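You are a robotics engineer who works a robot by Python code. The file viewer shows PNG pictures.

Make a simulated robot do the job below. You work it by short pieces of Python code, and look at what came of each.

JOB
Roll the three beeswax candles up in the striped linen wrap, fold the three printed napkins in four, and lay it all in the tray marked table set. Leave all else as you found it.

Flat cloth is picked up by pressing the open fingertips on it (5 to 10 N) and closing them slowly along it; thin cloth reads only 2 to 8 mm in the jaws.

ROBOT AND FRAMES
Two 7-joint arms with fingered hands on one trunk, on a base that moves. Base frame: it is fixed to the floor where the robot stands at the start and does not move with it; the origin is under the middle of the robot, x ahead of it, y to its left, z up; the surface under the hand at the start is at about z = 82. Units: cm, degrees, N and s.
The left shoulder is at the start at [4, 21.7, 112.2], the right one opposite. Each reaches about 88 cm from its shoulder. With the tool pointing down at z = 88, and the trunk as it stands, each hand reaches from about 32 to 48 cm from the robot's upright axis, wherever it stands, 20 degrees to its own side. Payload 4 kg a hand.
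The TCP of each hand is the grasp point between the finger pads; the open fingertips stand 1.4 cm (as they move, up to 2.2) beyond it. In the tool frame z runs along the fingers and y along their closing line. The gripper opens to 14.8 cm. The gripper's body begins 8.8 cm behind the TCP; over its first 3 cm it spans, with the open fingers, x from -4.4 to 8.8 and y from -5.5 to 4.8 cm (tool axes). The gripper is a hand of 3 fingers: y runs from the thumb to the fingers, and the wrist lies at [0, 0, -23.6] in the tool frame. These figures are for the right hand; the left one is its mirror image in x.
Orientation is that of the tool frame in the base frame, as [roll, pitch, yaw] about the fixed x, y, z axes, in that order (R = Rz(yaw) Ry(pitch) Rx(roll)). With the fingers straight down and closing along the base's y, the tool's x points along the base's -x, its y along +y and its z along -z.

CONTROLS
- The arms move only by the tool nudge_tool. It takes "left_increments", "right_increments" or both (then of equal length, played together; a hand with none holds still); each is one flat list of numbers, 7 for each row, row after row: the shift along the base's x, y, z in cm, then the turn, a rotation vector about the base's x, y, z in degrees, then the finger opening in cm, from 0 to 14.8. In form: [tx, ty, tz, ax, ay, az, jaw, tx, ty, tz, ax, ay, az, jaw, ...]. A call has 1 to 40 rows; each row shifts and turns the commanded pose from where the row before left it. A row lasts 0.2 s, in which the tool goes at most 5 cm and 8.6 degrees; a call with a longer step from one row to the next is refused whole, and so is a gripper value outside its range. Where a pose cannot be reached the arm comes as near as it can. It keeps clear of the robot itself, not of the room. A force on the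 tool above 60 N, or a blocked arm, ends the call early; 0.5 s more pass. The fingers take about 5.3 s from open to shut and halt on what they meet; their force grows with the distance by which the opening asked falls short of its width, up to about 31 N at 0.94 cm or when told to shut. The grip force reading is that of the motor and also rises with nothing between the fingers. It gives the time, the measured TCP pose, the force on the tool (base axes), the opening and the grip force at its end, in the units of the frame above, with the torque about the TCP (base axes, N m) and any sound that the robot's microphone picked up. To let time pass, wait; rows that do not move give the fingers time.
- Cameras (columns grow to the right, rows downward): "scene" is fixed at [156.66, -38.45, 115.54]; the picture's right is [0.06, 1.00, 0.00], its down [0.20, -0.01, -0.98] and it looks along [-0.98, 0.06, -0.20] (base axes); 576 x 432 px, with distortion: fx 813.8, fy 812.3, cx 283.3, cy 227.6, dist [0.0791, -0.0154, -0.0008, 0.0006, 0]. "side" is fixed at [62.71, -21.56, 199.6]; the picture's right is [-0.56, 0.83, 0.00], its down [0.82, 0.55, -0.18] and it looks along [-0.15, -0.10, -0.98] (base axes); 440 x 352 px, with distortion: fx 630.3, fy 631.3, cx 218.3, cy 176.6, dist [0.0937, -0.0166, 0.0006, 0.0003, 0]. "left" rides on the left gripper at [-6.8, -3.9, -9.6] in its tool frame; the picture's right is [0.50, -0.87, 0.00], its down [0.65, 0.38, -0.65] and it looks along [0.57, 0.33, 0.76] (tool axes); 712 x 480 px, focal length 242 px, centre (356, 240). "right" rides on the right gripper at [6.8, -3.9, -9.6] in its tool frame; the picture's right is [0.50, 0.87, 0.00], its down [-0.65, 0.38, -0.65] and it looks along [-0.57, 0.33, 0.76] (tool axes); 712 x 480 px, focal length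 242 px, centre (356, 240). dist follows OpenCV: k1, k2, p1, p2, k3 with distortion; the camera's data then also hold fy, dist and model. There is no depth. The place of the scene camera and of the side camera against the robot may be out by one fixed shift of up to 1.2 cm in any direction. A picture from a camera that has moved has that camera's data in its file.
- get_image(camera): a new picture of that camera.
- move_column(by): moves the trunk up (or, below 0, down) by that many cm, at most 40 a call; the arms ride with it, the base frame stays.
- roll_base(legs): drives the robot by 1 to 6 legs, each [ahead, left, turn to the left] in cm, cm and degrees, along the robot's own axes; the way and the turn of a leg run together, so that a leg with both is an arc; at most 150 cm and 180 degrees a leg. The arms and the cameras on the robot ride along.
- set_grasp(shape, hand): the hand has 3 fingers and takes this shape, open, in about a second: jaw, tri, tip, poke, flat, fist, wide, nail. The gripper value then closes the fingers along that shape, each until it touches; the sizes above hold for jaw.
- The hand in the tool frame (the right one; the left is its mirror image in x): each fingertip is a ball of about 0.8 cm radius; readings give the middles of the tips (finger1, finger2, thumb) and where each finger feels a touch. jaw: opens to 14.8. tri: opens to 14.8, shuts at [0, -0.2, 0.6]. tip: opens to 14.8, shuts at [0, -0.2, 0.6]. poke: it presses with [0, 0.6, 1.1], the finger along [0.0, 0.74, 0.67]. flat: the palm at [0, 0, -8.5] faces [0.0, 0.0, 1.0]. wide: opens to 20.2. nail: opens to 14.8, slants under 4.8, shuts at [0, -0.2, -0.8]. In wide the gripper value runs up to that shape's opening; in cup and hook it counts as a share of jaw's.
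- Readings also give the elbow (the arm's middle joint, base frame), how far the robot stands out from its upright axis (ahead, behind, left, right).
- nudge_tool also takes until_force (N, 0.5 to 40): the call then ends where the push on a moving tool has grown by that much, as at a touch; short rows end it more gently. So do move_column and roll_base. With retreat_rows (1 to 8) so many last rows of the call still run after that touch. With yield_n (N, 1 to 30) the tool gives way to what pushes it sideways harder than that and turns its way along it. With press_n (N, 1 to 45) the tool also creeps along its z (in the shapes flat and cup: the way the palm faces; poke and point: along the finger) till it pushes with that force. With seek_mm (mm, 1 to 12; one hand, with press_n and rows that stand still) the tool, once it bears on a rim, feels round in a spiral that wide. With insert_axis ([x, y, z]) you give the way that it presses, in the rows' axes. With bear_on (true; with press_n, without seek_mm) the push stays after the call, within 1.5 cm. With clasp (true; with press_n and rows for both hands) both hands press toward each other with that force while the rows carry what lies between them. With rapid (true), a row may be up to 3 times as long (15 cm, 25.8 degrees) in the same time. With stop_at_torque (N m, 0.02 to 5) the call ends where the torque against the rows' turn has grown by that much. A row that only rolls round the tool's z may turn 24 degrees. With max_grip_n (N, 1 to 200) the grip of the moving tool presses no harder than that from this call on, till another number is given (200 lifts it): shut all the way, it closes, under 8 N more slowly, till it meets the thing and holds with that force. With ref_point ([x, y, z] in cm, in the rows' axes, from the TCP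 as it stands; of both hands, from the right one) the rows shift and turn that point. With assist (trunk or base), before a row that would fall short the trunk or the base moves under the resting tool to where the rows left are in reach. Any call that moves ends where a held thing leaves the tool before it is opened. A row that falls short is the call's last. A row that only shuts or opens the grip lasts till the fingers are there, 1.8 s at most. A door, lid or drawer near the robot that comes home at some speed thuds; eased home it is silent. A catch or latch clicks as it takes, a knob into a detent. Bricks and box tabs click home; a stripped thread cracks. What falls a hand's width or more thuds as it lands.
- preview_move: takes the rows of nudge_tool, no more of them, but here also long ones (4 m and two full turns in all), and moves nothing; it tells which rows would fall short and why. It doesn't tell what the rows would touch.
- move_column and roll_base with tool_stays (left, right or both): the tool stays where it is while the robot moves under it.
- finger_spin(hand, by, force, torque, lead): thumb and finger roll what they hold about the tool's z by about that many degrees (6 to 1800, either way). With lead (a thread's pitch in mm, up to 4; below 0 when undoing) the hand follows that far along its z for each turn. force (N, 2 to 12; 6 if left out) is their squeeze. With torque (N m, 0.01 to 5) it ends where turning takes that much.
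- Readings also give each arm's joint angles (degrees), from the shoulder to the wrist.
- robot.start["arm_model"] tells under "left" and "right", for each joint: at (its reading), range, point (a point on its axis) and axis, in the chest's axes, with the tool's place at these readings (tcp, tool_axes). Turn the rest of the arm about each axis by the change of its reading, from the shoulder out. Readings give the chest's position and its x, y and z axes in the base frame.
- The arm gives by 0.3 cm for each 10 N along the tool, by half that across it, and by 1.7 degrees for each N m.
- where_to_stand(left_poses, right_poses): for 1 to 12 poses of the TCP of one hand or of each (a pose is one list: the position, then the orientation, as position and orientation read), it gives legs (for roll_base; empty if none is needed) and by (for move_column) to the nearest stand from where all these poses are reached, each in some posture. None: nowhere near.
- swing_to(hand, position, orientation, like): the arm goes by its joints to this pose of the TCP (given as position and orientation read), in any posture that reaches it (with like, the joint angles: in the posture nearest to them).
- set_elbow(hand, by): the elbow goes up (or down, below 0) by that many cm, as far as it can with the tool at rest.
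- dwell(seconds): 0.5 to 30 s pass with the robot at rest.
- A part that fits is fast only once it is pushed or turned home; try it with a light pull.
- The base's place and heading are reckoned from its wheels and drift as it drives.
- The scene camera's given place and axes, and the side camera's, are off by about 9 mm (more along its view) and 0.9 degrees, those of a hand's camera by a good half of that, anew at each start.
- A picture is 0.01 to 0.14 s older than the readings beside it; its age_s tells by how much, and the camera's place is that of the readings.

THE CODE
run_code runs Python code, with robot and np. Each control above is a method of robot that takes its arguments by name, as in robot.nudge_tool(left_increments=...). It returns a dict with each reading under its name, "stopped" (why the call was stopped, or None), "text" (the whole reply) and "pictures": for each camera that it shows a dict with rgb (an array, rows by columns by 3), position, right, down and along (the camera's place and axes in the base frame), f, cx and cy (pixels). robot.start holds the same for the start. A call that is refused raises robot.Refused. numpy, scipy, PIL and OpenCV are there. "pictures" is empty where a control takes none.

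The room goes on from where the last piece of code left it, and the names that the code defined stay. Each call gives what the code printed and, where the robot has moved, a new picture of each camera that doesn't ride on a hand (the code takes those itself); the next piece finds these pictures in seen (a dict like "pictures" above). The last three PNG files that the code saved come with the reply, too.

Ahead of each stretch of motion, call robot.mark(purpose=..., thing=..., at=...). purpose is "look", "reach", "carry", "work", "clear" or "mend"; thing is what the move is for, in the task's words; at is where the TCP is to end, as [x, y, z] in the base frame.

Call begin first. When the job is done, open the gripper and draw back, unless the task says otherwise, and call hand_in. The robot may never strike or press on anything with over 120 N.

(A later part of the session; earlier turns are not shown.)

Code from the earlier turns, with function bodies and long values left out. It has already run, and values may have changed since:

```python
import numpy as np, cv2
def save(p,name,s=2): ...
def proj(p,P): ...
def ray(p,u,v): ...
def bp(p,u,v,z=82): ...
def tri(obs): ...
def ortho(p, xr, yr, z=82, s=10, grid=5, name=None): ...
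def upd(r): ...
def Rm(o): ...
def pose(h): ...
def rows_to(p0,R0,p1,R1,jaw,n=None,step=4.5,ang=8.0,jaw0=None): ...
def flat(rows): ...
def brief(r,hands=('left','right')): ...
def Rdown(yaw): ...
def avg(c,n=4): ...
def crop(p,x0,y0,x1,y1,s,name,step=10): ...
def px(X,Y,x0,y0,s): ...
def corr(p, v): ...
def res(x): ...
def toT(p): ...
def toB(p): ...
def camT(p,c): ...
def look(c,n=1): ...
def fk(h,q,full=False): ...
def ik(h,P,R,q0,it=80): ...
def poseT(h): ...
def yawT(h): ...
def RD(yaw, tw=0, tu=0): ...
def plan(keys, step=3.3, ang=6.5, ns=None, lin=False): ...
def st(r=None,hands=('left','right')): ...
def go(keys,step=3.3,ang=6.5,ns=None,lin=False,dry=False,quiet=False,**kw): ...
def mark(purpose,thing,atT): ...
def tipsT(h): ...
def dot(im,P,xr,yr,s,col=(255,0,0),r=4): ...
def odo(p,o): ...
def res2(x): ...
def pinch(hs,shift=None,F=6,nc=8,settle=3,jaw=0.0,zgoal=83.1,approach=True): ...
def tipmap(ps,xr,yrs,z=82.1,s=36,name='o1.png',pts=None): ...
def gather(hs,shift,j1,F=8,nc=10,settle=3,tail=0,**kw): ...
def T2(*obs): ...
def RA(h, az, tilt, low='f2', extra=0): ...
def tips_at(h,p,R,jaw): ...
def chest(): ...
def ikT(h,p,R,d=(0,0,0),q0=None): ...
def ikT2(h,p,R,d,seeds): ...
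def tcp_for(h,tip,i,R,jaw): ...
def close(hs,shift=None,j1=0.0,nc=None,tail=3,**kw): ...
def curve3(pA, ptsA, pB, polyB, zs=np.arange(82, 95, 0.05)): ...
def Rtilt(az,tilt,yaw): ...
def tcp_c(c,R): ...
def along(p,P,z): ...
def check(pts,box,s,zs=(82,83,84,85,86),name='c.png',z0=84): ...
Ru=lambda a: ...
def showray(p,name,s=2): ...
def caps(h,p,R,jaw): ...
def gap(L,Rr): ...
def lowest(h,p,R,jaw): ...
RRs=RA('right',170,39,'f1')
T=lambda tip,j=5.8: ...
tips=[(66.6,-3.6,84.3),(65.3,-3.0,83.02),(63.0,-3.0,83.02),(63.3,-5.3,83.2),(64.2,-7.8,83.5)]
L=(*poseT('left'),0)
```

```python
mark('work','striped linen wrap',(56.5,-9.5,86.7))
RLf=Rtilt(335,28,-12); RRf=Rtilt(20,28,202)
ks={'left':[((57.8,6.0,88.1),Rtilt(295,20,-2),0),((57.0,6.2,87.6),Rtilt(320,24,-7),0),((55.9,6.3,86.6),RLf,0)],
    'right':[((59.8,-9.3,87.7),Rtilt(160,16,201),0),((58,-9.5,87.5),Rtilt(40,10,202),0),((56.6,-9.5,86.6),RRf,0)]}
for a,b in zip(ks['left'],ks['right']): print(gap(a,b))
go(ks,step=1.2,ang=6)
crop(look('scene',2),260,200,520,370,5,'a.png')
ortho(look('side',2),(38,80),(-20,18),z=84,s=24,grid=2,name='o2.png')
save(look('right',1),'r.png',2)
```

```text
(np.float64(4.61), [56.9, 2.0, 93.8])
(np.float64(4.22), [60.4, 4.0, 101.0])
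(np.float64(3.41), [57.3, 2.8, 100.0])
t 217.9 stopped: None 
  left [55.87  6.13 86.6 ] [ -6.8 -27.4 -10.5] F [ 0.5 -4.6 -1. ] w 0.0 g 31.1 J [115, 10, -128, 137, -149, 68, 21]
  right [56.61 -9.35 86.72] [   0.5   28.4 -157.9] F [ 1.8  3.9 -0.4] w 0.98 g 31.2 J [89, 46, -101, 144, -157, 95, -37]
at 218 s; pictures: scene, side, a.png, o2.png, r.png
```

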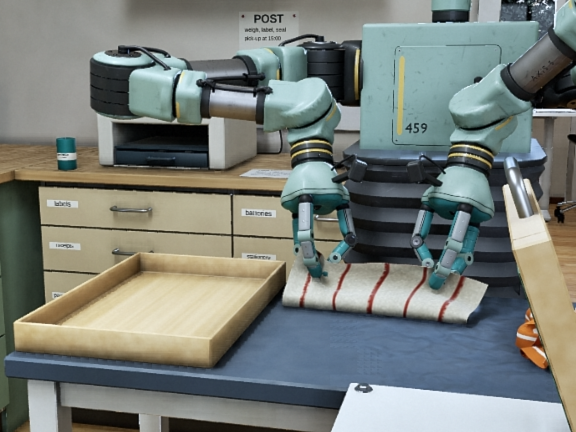

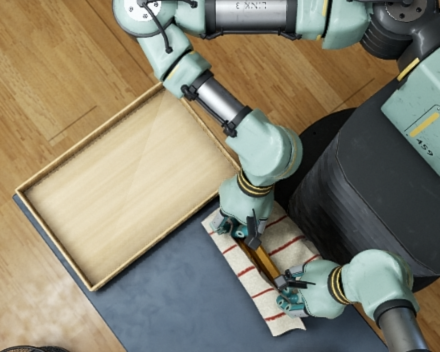

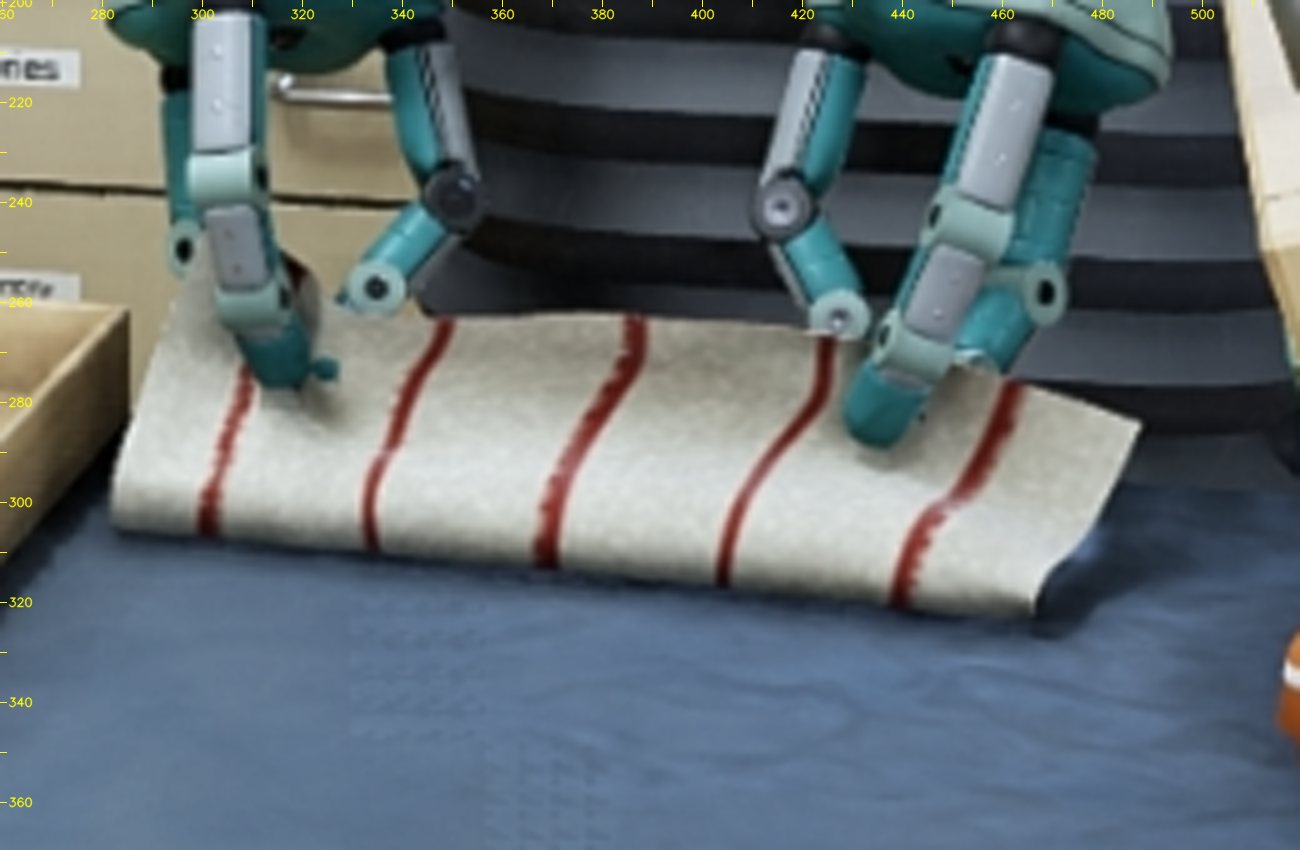

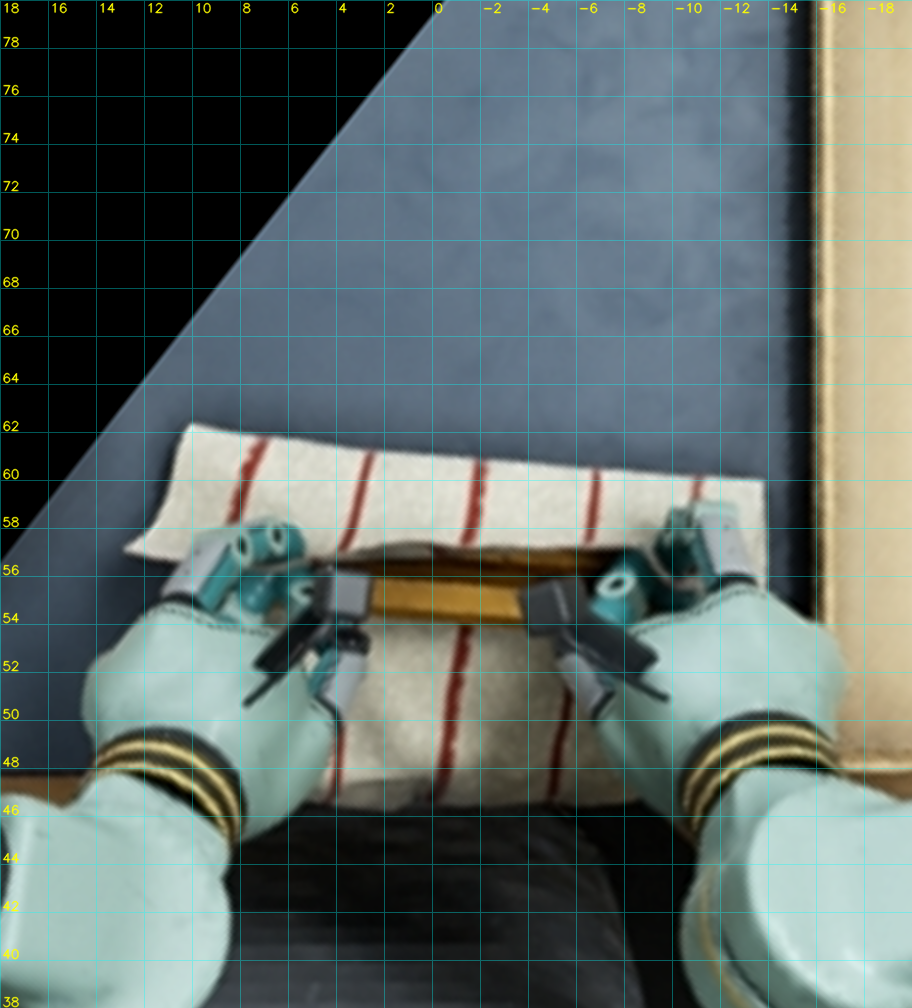

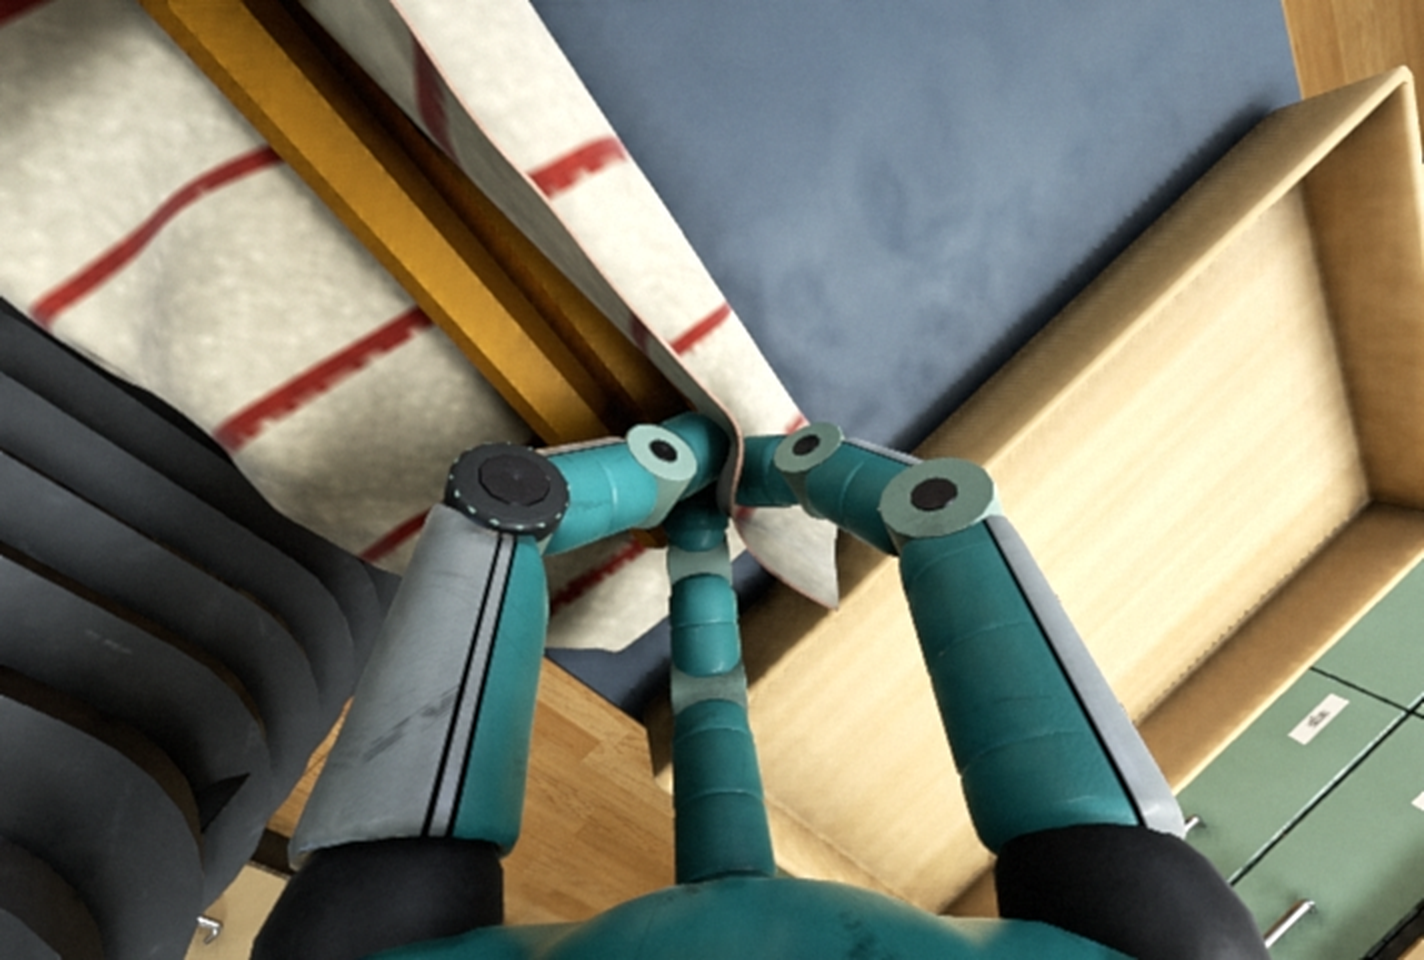

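```python
go({'left':[((55.9,5.9,86.4),None,2.4)],'right':[((56.6,-9.1,86.45),None,2.4)]},ns=[6])
mark('clear','striped linen wrap',(45,-9.1,86.5))
r=upd(robot.roll_base(legs=[[-12,0,0]])); st(r); print(r['robot x, y, heading'])
crop(look('scene',2),260,200,520,370,5,'a.png')
ortho(look('side',2),(38,80),(-20,18),z=84,s=24,grid=2,name='o2.png')
save(look('right',1),'r.png',2)
```

```text
t 221.5 stopped: None 
  left [55.92  6.   86.43] [ -6.7 -27.3 -10.4] F [ 0.6 -1.5 -0.9] w 2.44 g 0.0 J [115, 9, -128, 136, -149, 68, 21]
  right [56.51 -9.32 86.27] [   1.   28. -158.] F [1.1 0.1 0.5] w 2.38 g 0.0 J [88, 46, -101, 144, -158, 96, -37]
t 223.5 stopped: None 
  left [43.95  6.03 86.38] [ -6.7 -27.3 -10.4] F [-0.4 -2.  -0.6] w 2.44 g 0.0 J [115, 9, -128, 136, -149, 68, 21]
  right [44.54 -9.26 86.25] [   1.    28.1 -158. ] F [ 0.7 -0.5  0.5] w 2.36 g 0.0 J [88, 46, -101, 144, -158, 96, -37]
[5.13, 3.56, -17.1]
at 224 s; pictures: scene, side, a.png, o2.png, r.png
```

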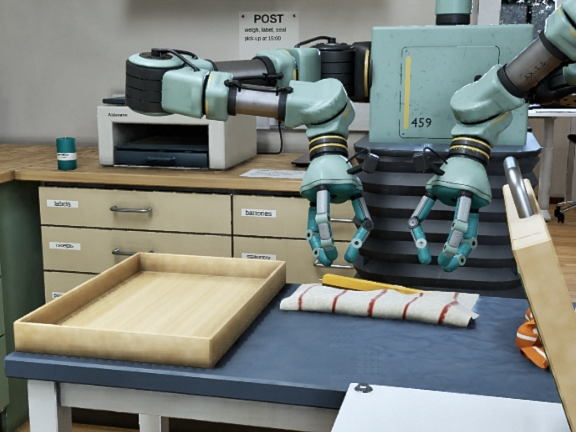

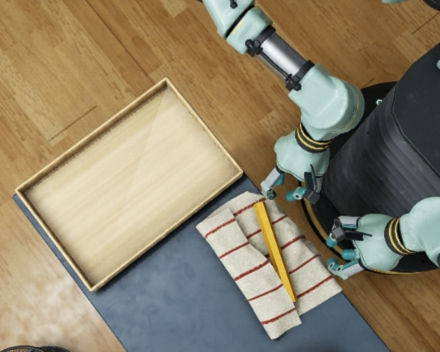

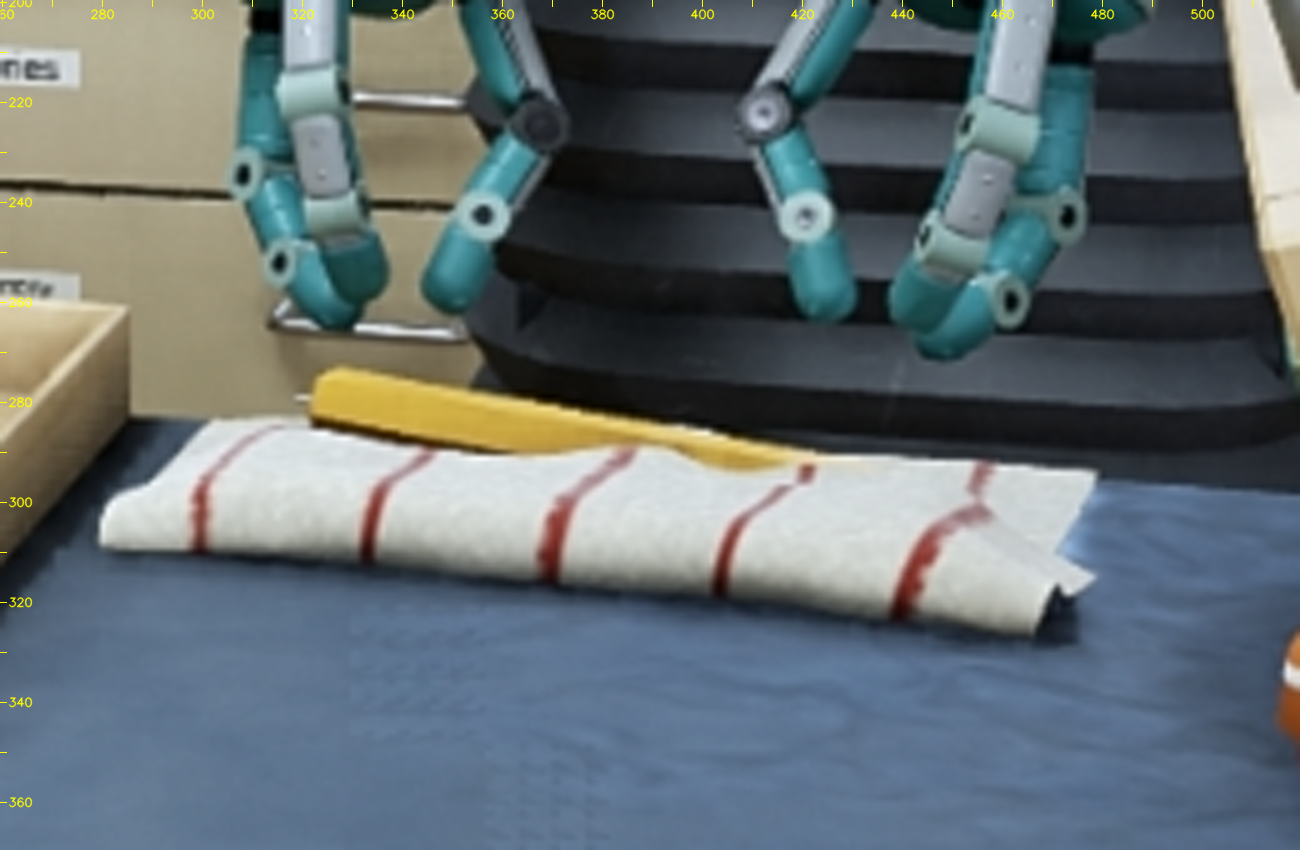

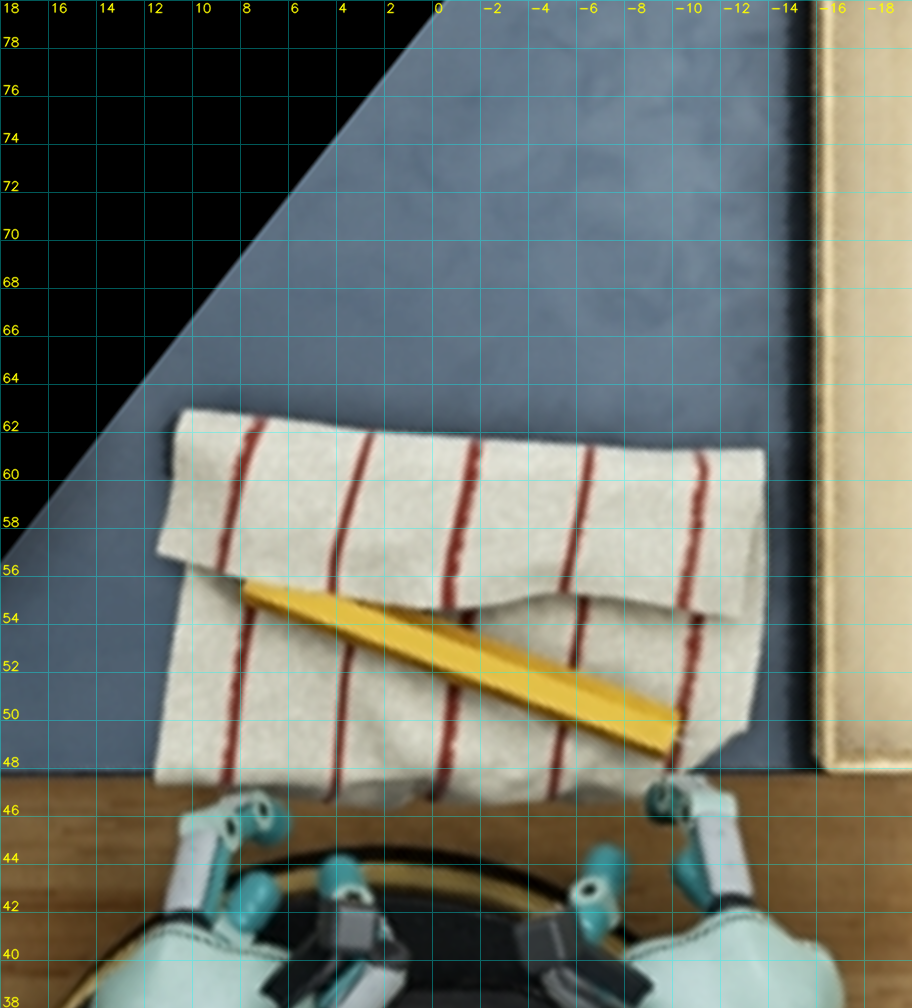

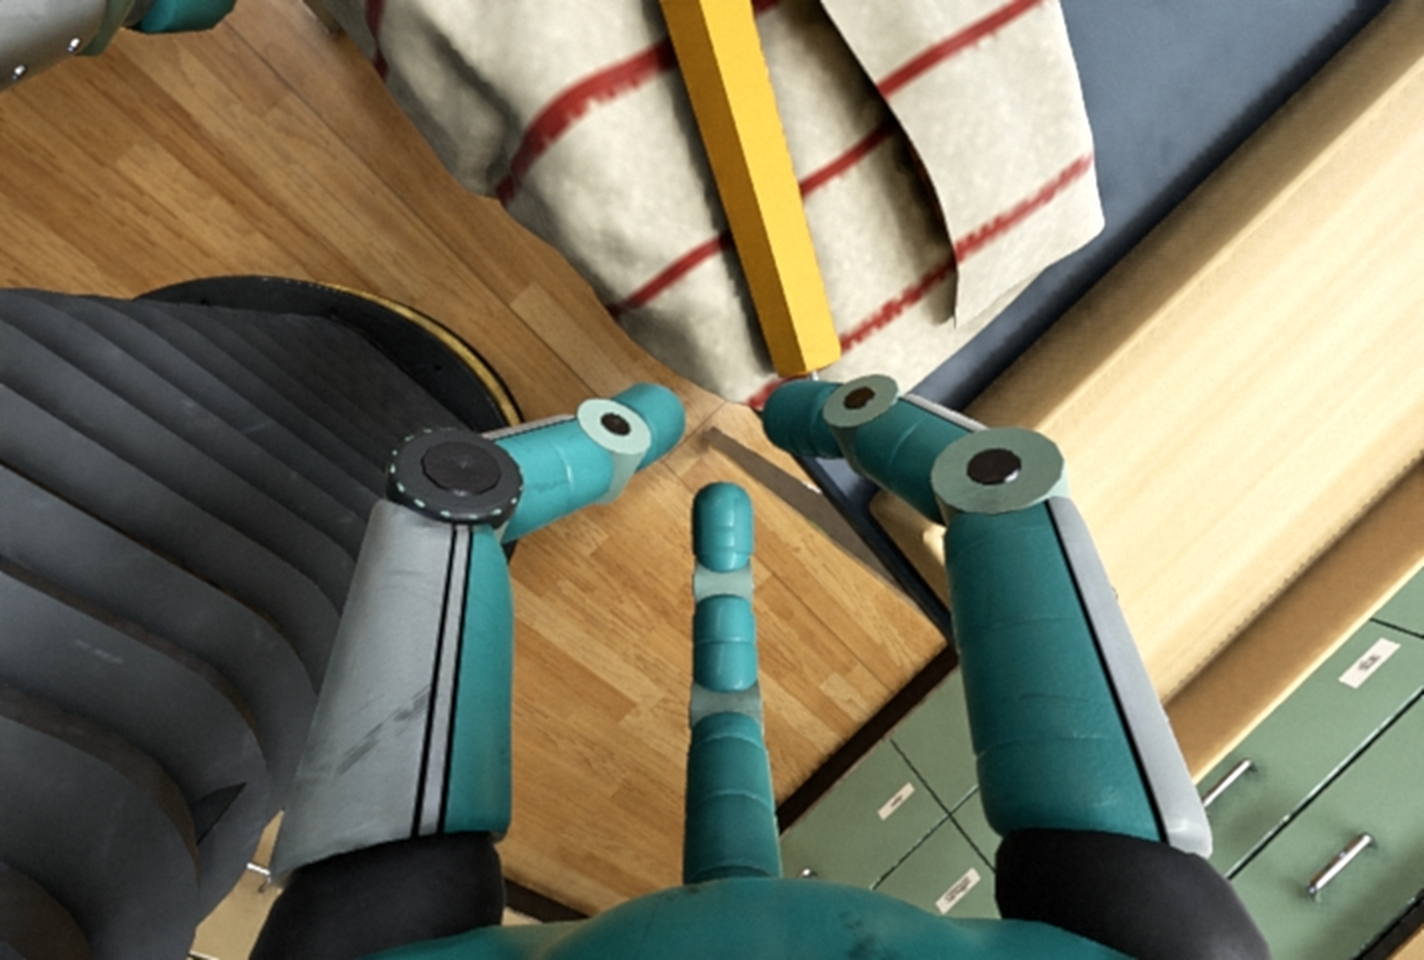

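```python
ps=look('scene',4); pt=look('side',4); pl=look('left',2); pr=look('right',2)
save(pl,'l.png',2)
ortho(pt,(44,66),(-16,14),z=83.5,s=44,grid=1,name='o2.png')
check([(49.3,-10),(54.3,-13.5),(54.6,-10.4),(55.2,-5.5),(54.6,-0.6),(55.4,4.2),(56.2,8.8),(55.5,7.8)],(270,260,490,335),6,zs=(82,83,84,85))
```

```text
at 224 s; pictures: l.png, o2.png, c.png
```

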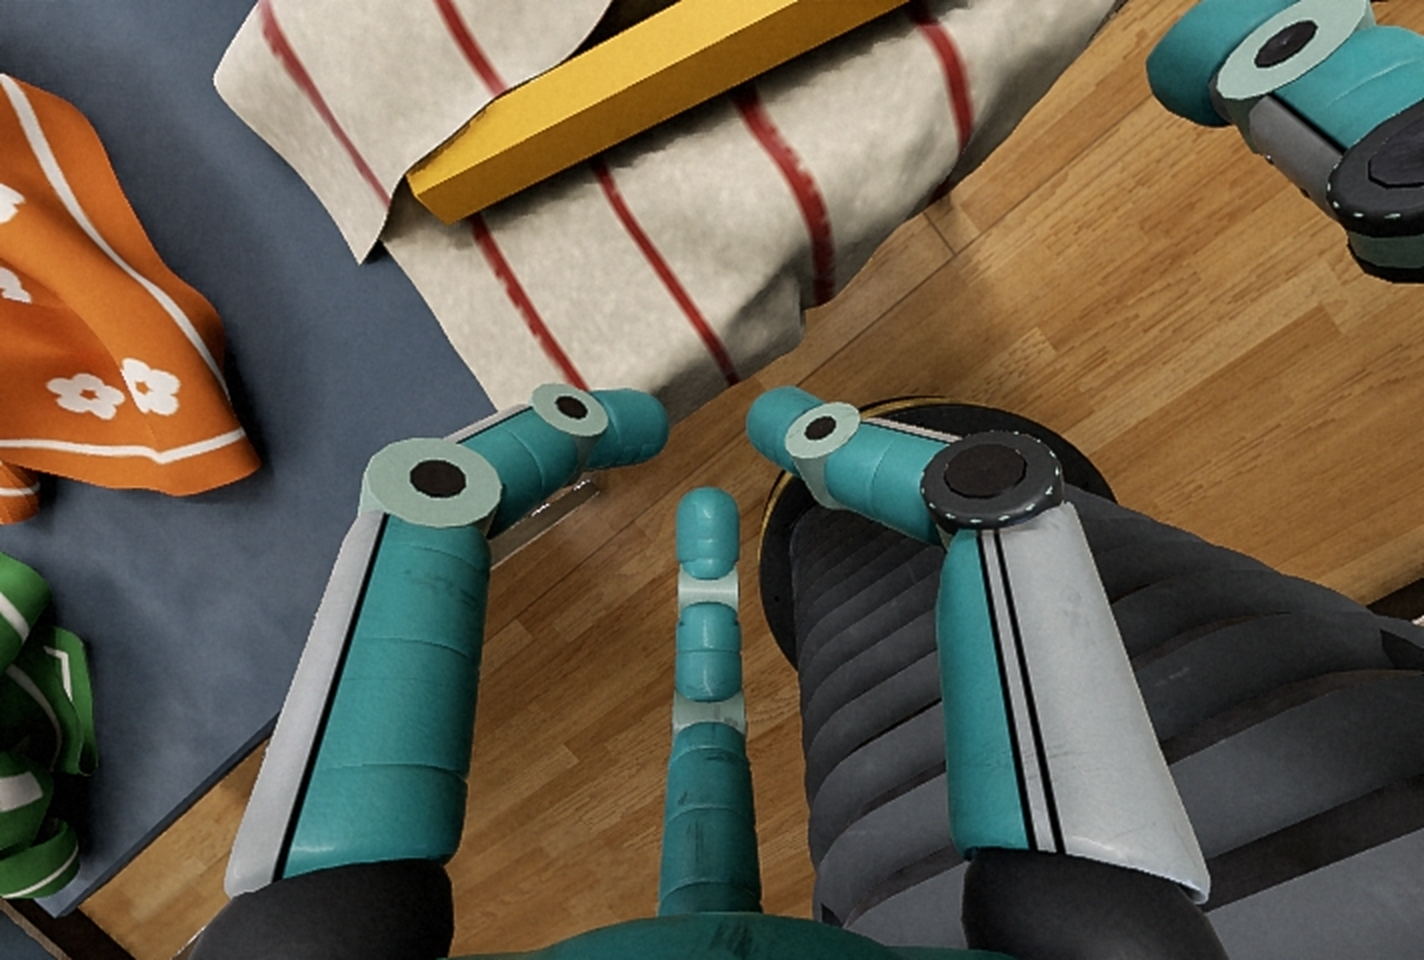

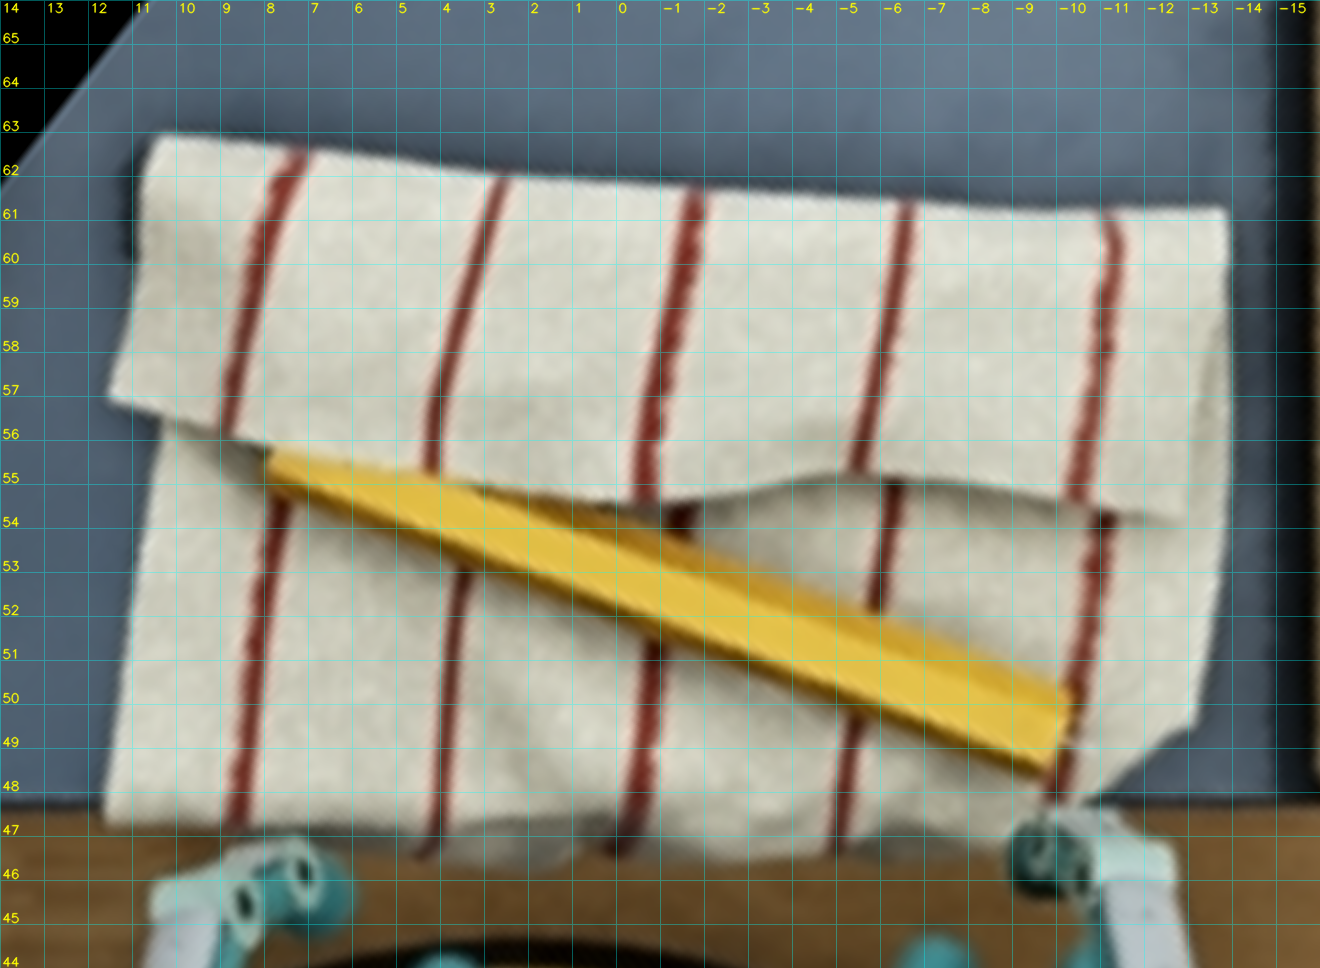

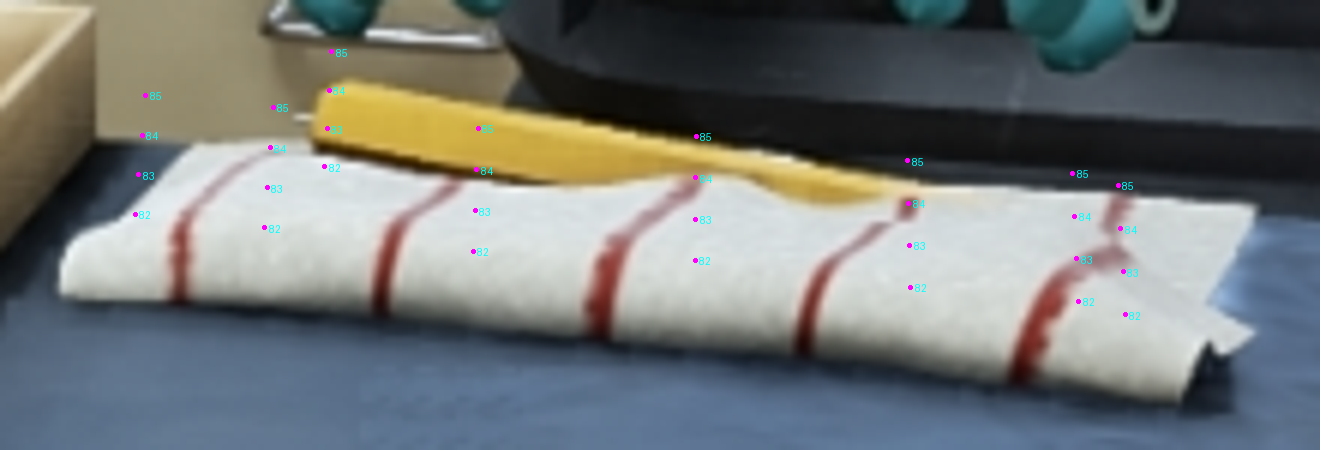

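```python
RRp=RA('right',5,28,'f2'); T=lambda tip,j=5.4:tcp_for('right',tip,1,RRp,j)
tips=[(46.2,-7.2,84.6),(47.7,-7.0,83.35),(50.5,-7.0,83.2),(53.3,-7.0,83.2)]
for t in tips: print(T(t).round(1),tips_at('right',T(t),RRp,5.4).round(1).tolist())
mark('mend','beeswax candle',T(tips[-1]))
RL1=Rtilt(320,22,-12)
ks={'right':[(T(t),RRp,5.4) for t in tips],'left':[((43,10,84),RL1,5.4),((42.5,12,81),RL1,5.4),((42.5,13,79.5),RL1,5.4),(None,None,None)]}
go(ks,ns=[8,2,4,4],dry=True)
```

```text
[49.  -7.  86.8] [[51.1, -9.8, 87.1], [46.2, -7.2, 84.6], [50.6, -3.8, 87.1]]
[50.5 -6.8 85.5] [[52.6, -9.6, 85.8], [47.7, -7.0, 83.4], [52.1, -3.6, 85.8]]
[53.3 -6.8 85.4] [[55.4, -9.6, 85.7], [50.5, -7.0, 83.2], [54.9, -3.6, 85.7]]
[56.1 -6.8 85.4] [[58.2, -9.6, 85.7], [53.3, -7.0, 83.2], [57.7, -3.6, 85.7]]
18 rows; every row is in reach
left fingertips at the last pose, as now bent (base frame): [[46.5, -0.3, 79.3], [43.6, 1.2, 78.2], [43.5, -2.1, 79.3]]
right fingertips at the last pose, as now bent (base frame): [[52.4, -25.1, 85.4], [50.1, -22.8, 83.9], [53.1, -21.7, 85.3]]
at 224 s; pictures: scene, side
```

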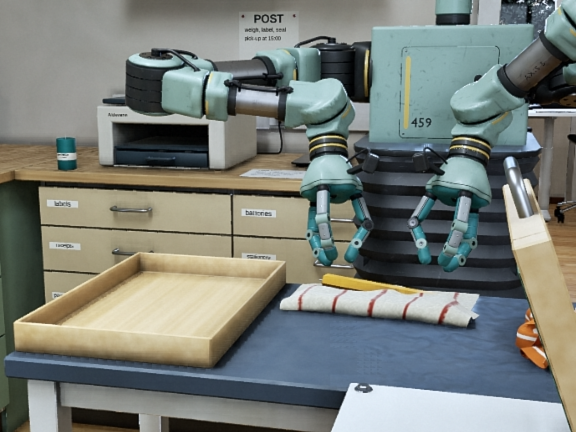

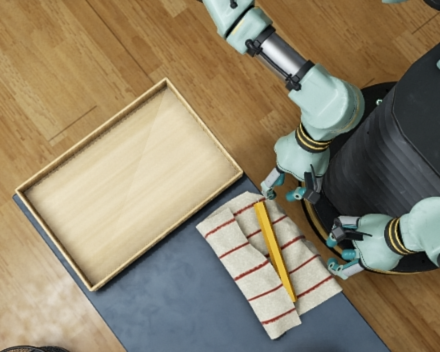

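```python
def boxd(a,lo,hi):
    d=np.maximum(np.maximum(np.array(lo)-a[:,:3],a[:,:3]-np.array(hi)),0); return np.linalg.norm(d,axis=1)-a[:,3]
BOX={'slab':([47.6,-39,78.7],[83.7,53.5,82]),'trayL':([48.2,-16.85,82],[82.8,-16.3,85.4]),'trayR':([48.2,-39.45,82],[82.8,-38.9,85.4]),
     'trayN':([48.2,-39.45,82],[48.75,-16.3,85.4]),'trayF':([82.25,-39.45,82],[82.8,-16.3,85.4]),'panel':([85,11.5,82],[110,22,108])}
def room(h,p,R,jaw):
    a=caps(h,p,R,jaw); out={k:round(float(boxd(a,*b).min()),2) for k,b in BOX.items()}
    return {k:v for k,v in out.items() if v<2.5}
ks['left']=[((42.5,10,84),RL1,5.4),((41.7,12,81),RL1,5.4),((41.5,13,79.5),RL1,5.4),(None,None,None)]
for k in ks['left'][:3]: print(room('left',*k))
for k in ks['right']: print(room('right',*k))
go(ks,ns=[8,2,4,4])
ortho(look('side',2),(38,80),(-20,18),z=84,s=24,grid=2,name='o2.png')
pl=look('left',2); save(pl,'l.png',2)
save(look('right',1),'r.png',2)
```

```text
{'slab': 1.88}
{'slab': 1.05}
{'slab': 0.83}
{'slab': 2.1}
{'slab': 0.5}
{'slab': 0.35}
{'slab': 0.35}
t 228.4 stopped: None 
  right [56.05 -6.71 85.35] [-14.8  24.1 152. ] F [ 0.7 -1.2  0.8] w 5.36 g 0.0 J [83, 35, -92, 119, -157, 100, -9]
  left [41.51 13.   79.46] [-10.6 -19.4 -10.4] F [-0.4 -2.1 -0.6] w 5.4 g 0.1 J [98, 29, -127, 138, -155, 69, 3]
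   {'right_touch': [None, [-2.59, 1.49, 1.08], None]}
at 228 s; pictures: scene, side, o2.png, l.png, r.png
```

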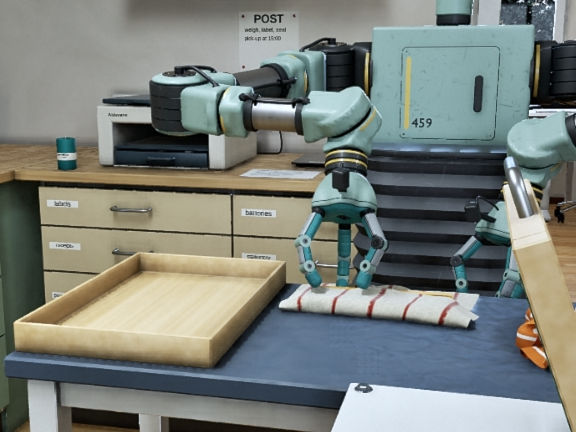

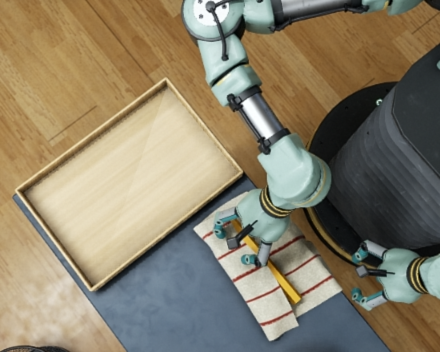

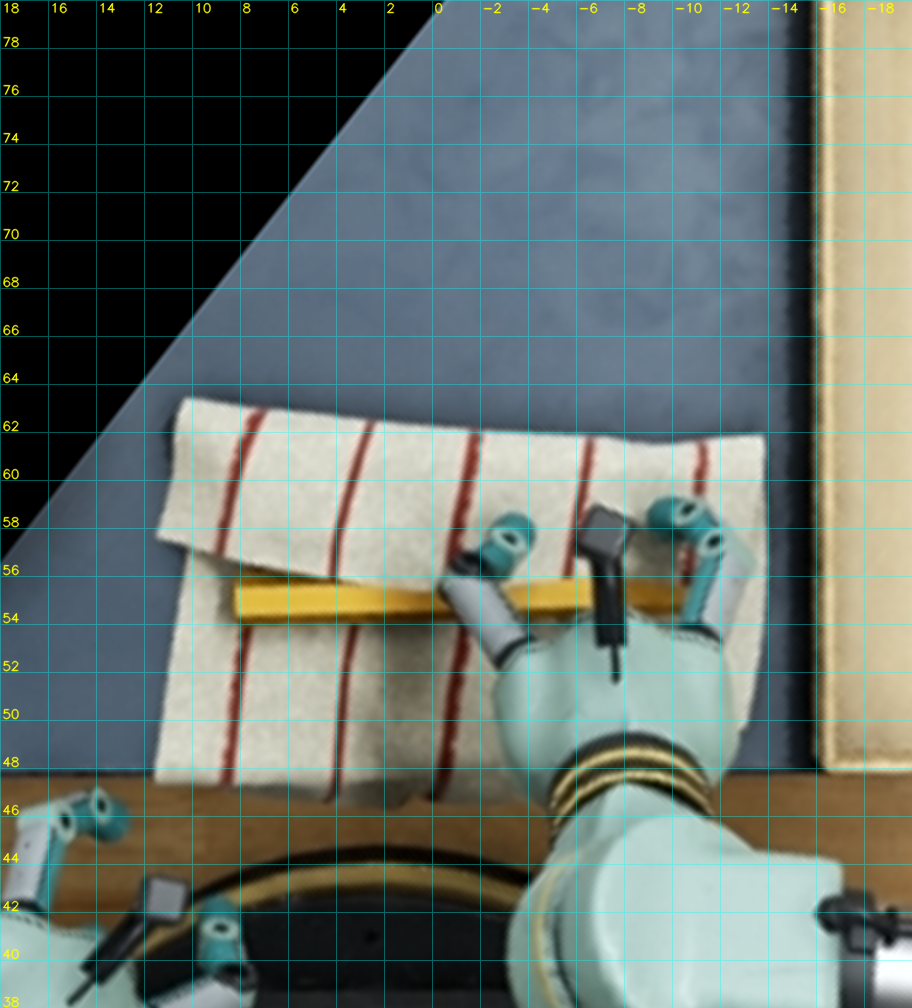

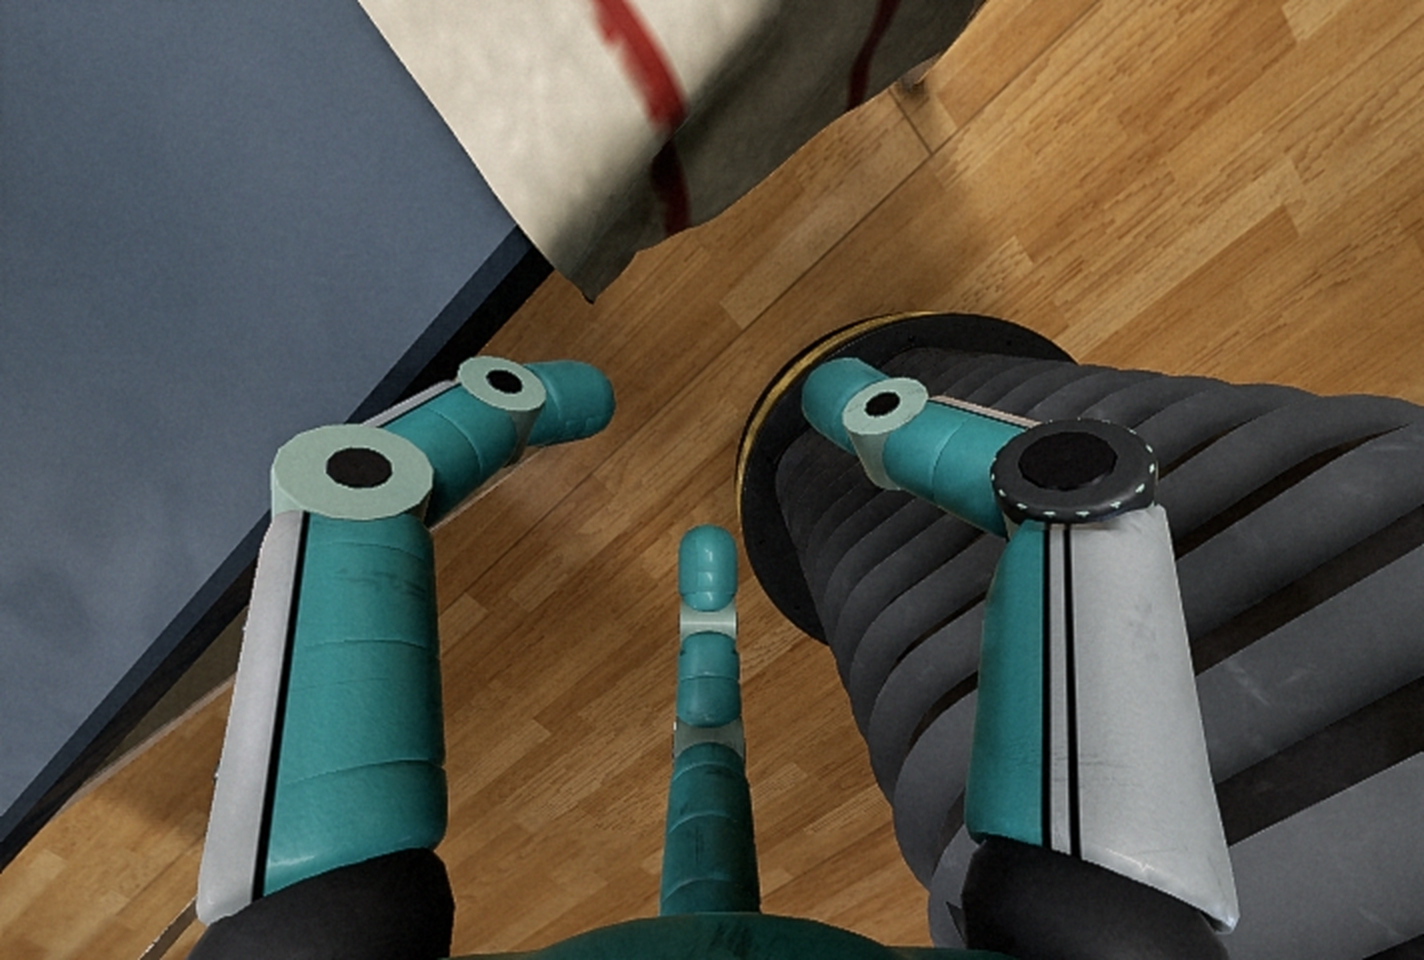

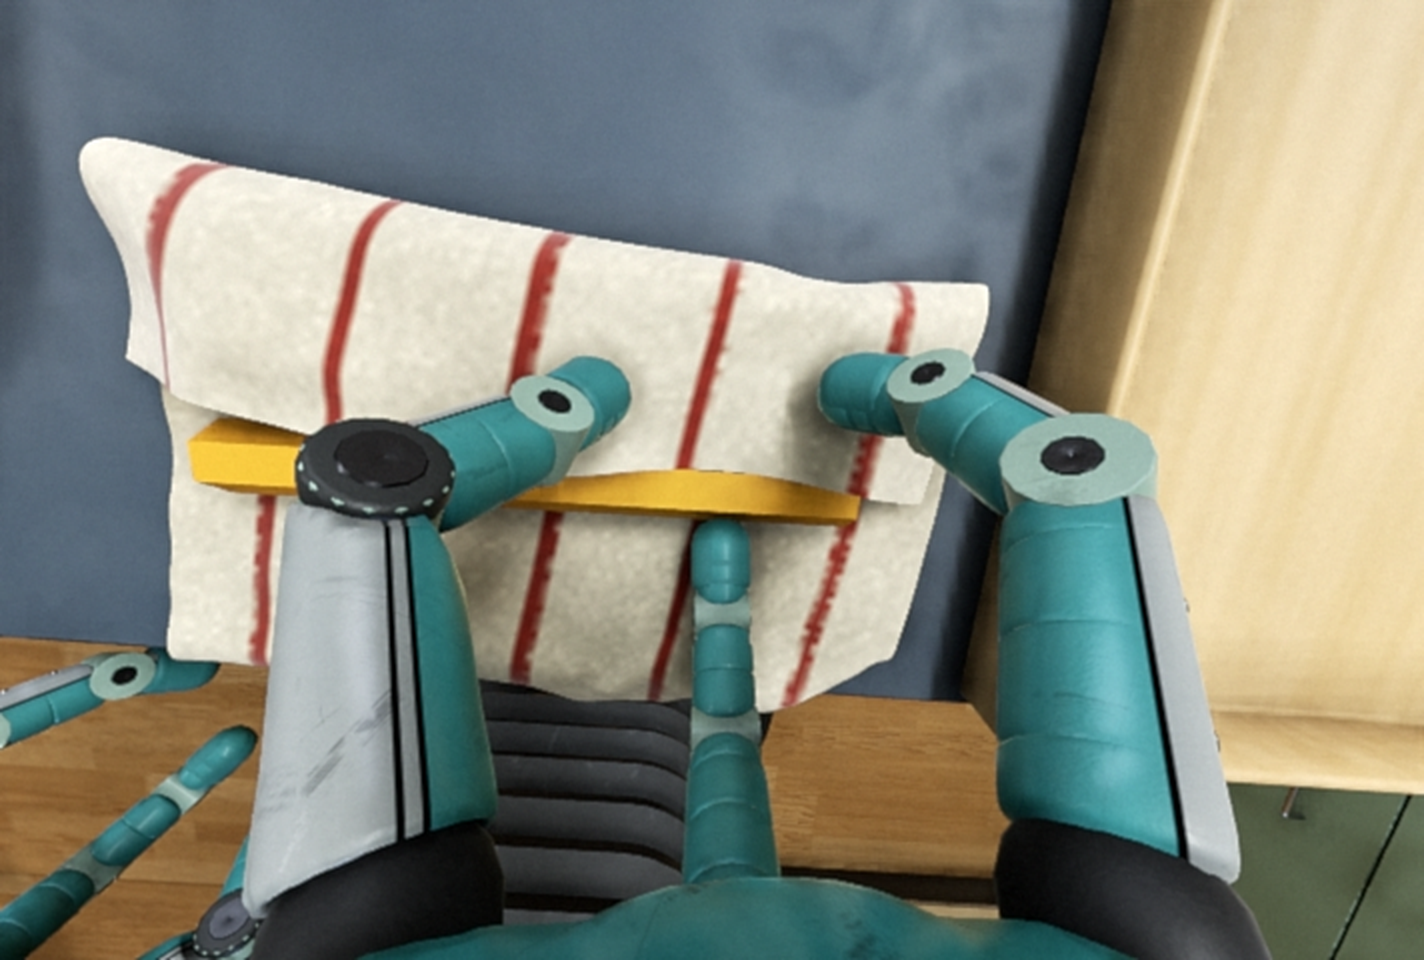

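```python
def bpw(p,u,v,w):
    d=ray(p,u,v); c=np.array(p['position']); return c+d*(w-c[0])/d[0]
print(pl['position'])
for nm,(X,Y) in {'corner':(590,301),'kink':(637,252),'hem s5':(680,230),'bend s5':(668,135),'hem s4':(852,108),'hem':(975,8),'left bend':(555,265),'tab top':(520,227),'tab mid':(535,247),'tab low':(553,270)}.items():
    print(nm,[bpw(pl,X/2,Y/2,w).round(1).tolist() for w in (46.5,47,47.6,48.5)])
crop(pl,180,0,520,200,4,'a.png')
crop(ps,0,280,400,432,3,'b.png')
```

```text
[43.97 10.28 91.12]
corner [[46.5, 12.5, 77.8], [47.0, 12.9, 75.2], [47.6, 13.5, 72.0], [48.5, 14.3, 67.3]]
kink [[46.5, 10.8, 77.8], [47.0, 10.9, 75.2], [47.6, 11.0, 72.0], [48.5, 11.2, 67.3]]
hem s5 [[46.5, 9.5, 75.6], [47.0, 9.4, 72.5], [47.6, 9.2, 68.8], [48.5, 8.9, 63.3]]
bend s5 [[46.5, 9.1, 82.3], [47.0, 8.8, 80.5], [47.6, 8.6, 78.4], [48.5, 8.1, 75.3]]
hem s4 [[46.5, 0.3, 66.0], [47.0, -1.7, 61.1], [47.6, -4.1, 55.1], [48.5, -7.6, 46.2]]
hem [[46.5, -10.6, 57.9], [47.0, -14.8, 51.3], [47.6, -19.7, 43.4], [48.5, -27.2, 31.6]]
left bend [[46.5, 11.8, 82.0], [47.0, 12.1, 80.3], [47.6, 12.5, 78.1], [48.5, 13.0, 74.9]]
tab top [[46.5, 11.5, 84.2], [47.0, 11.7, 82.9], [47.6, 12.0, 81.2], [48.5, 12.4, 78.8]]
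tab mid [[46.5, 11.6, 83.3], [47.0, 11.9, 81.8], [47.6, 12.2, 80.0], [48.5, 12.7, 77.2]]
tab low [[46.5, 11.9, 81.9], [47.0, 12.2, 80.1], [47.6, 12.6, 77.9], [48.5, 13.2, 74.7]]
at 228 s; pictures: a.png, b.png
```

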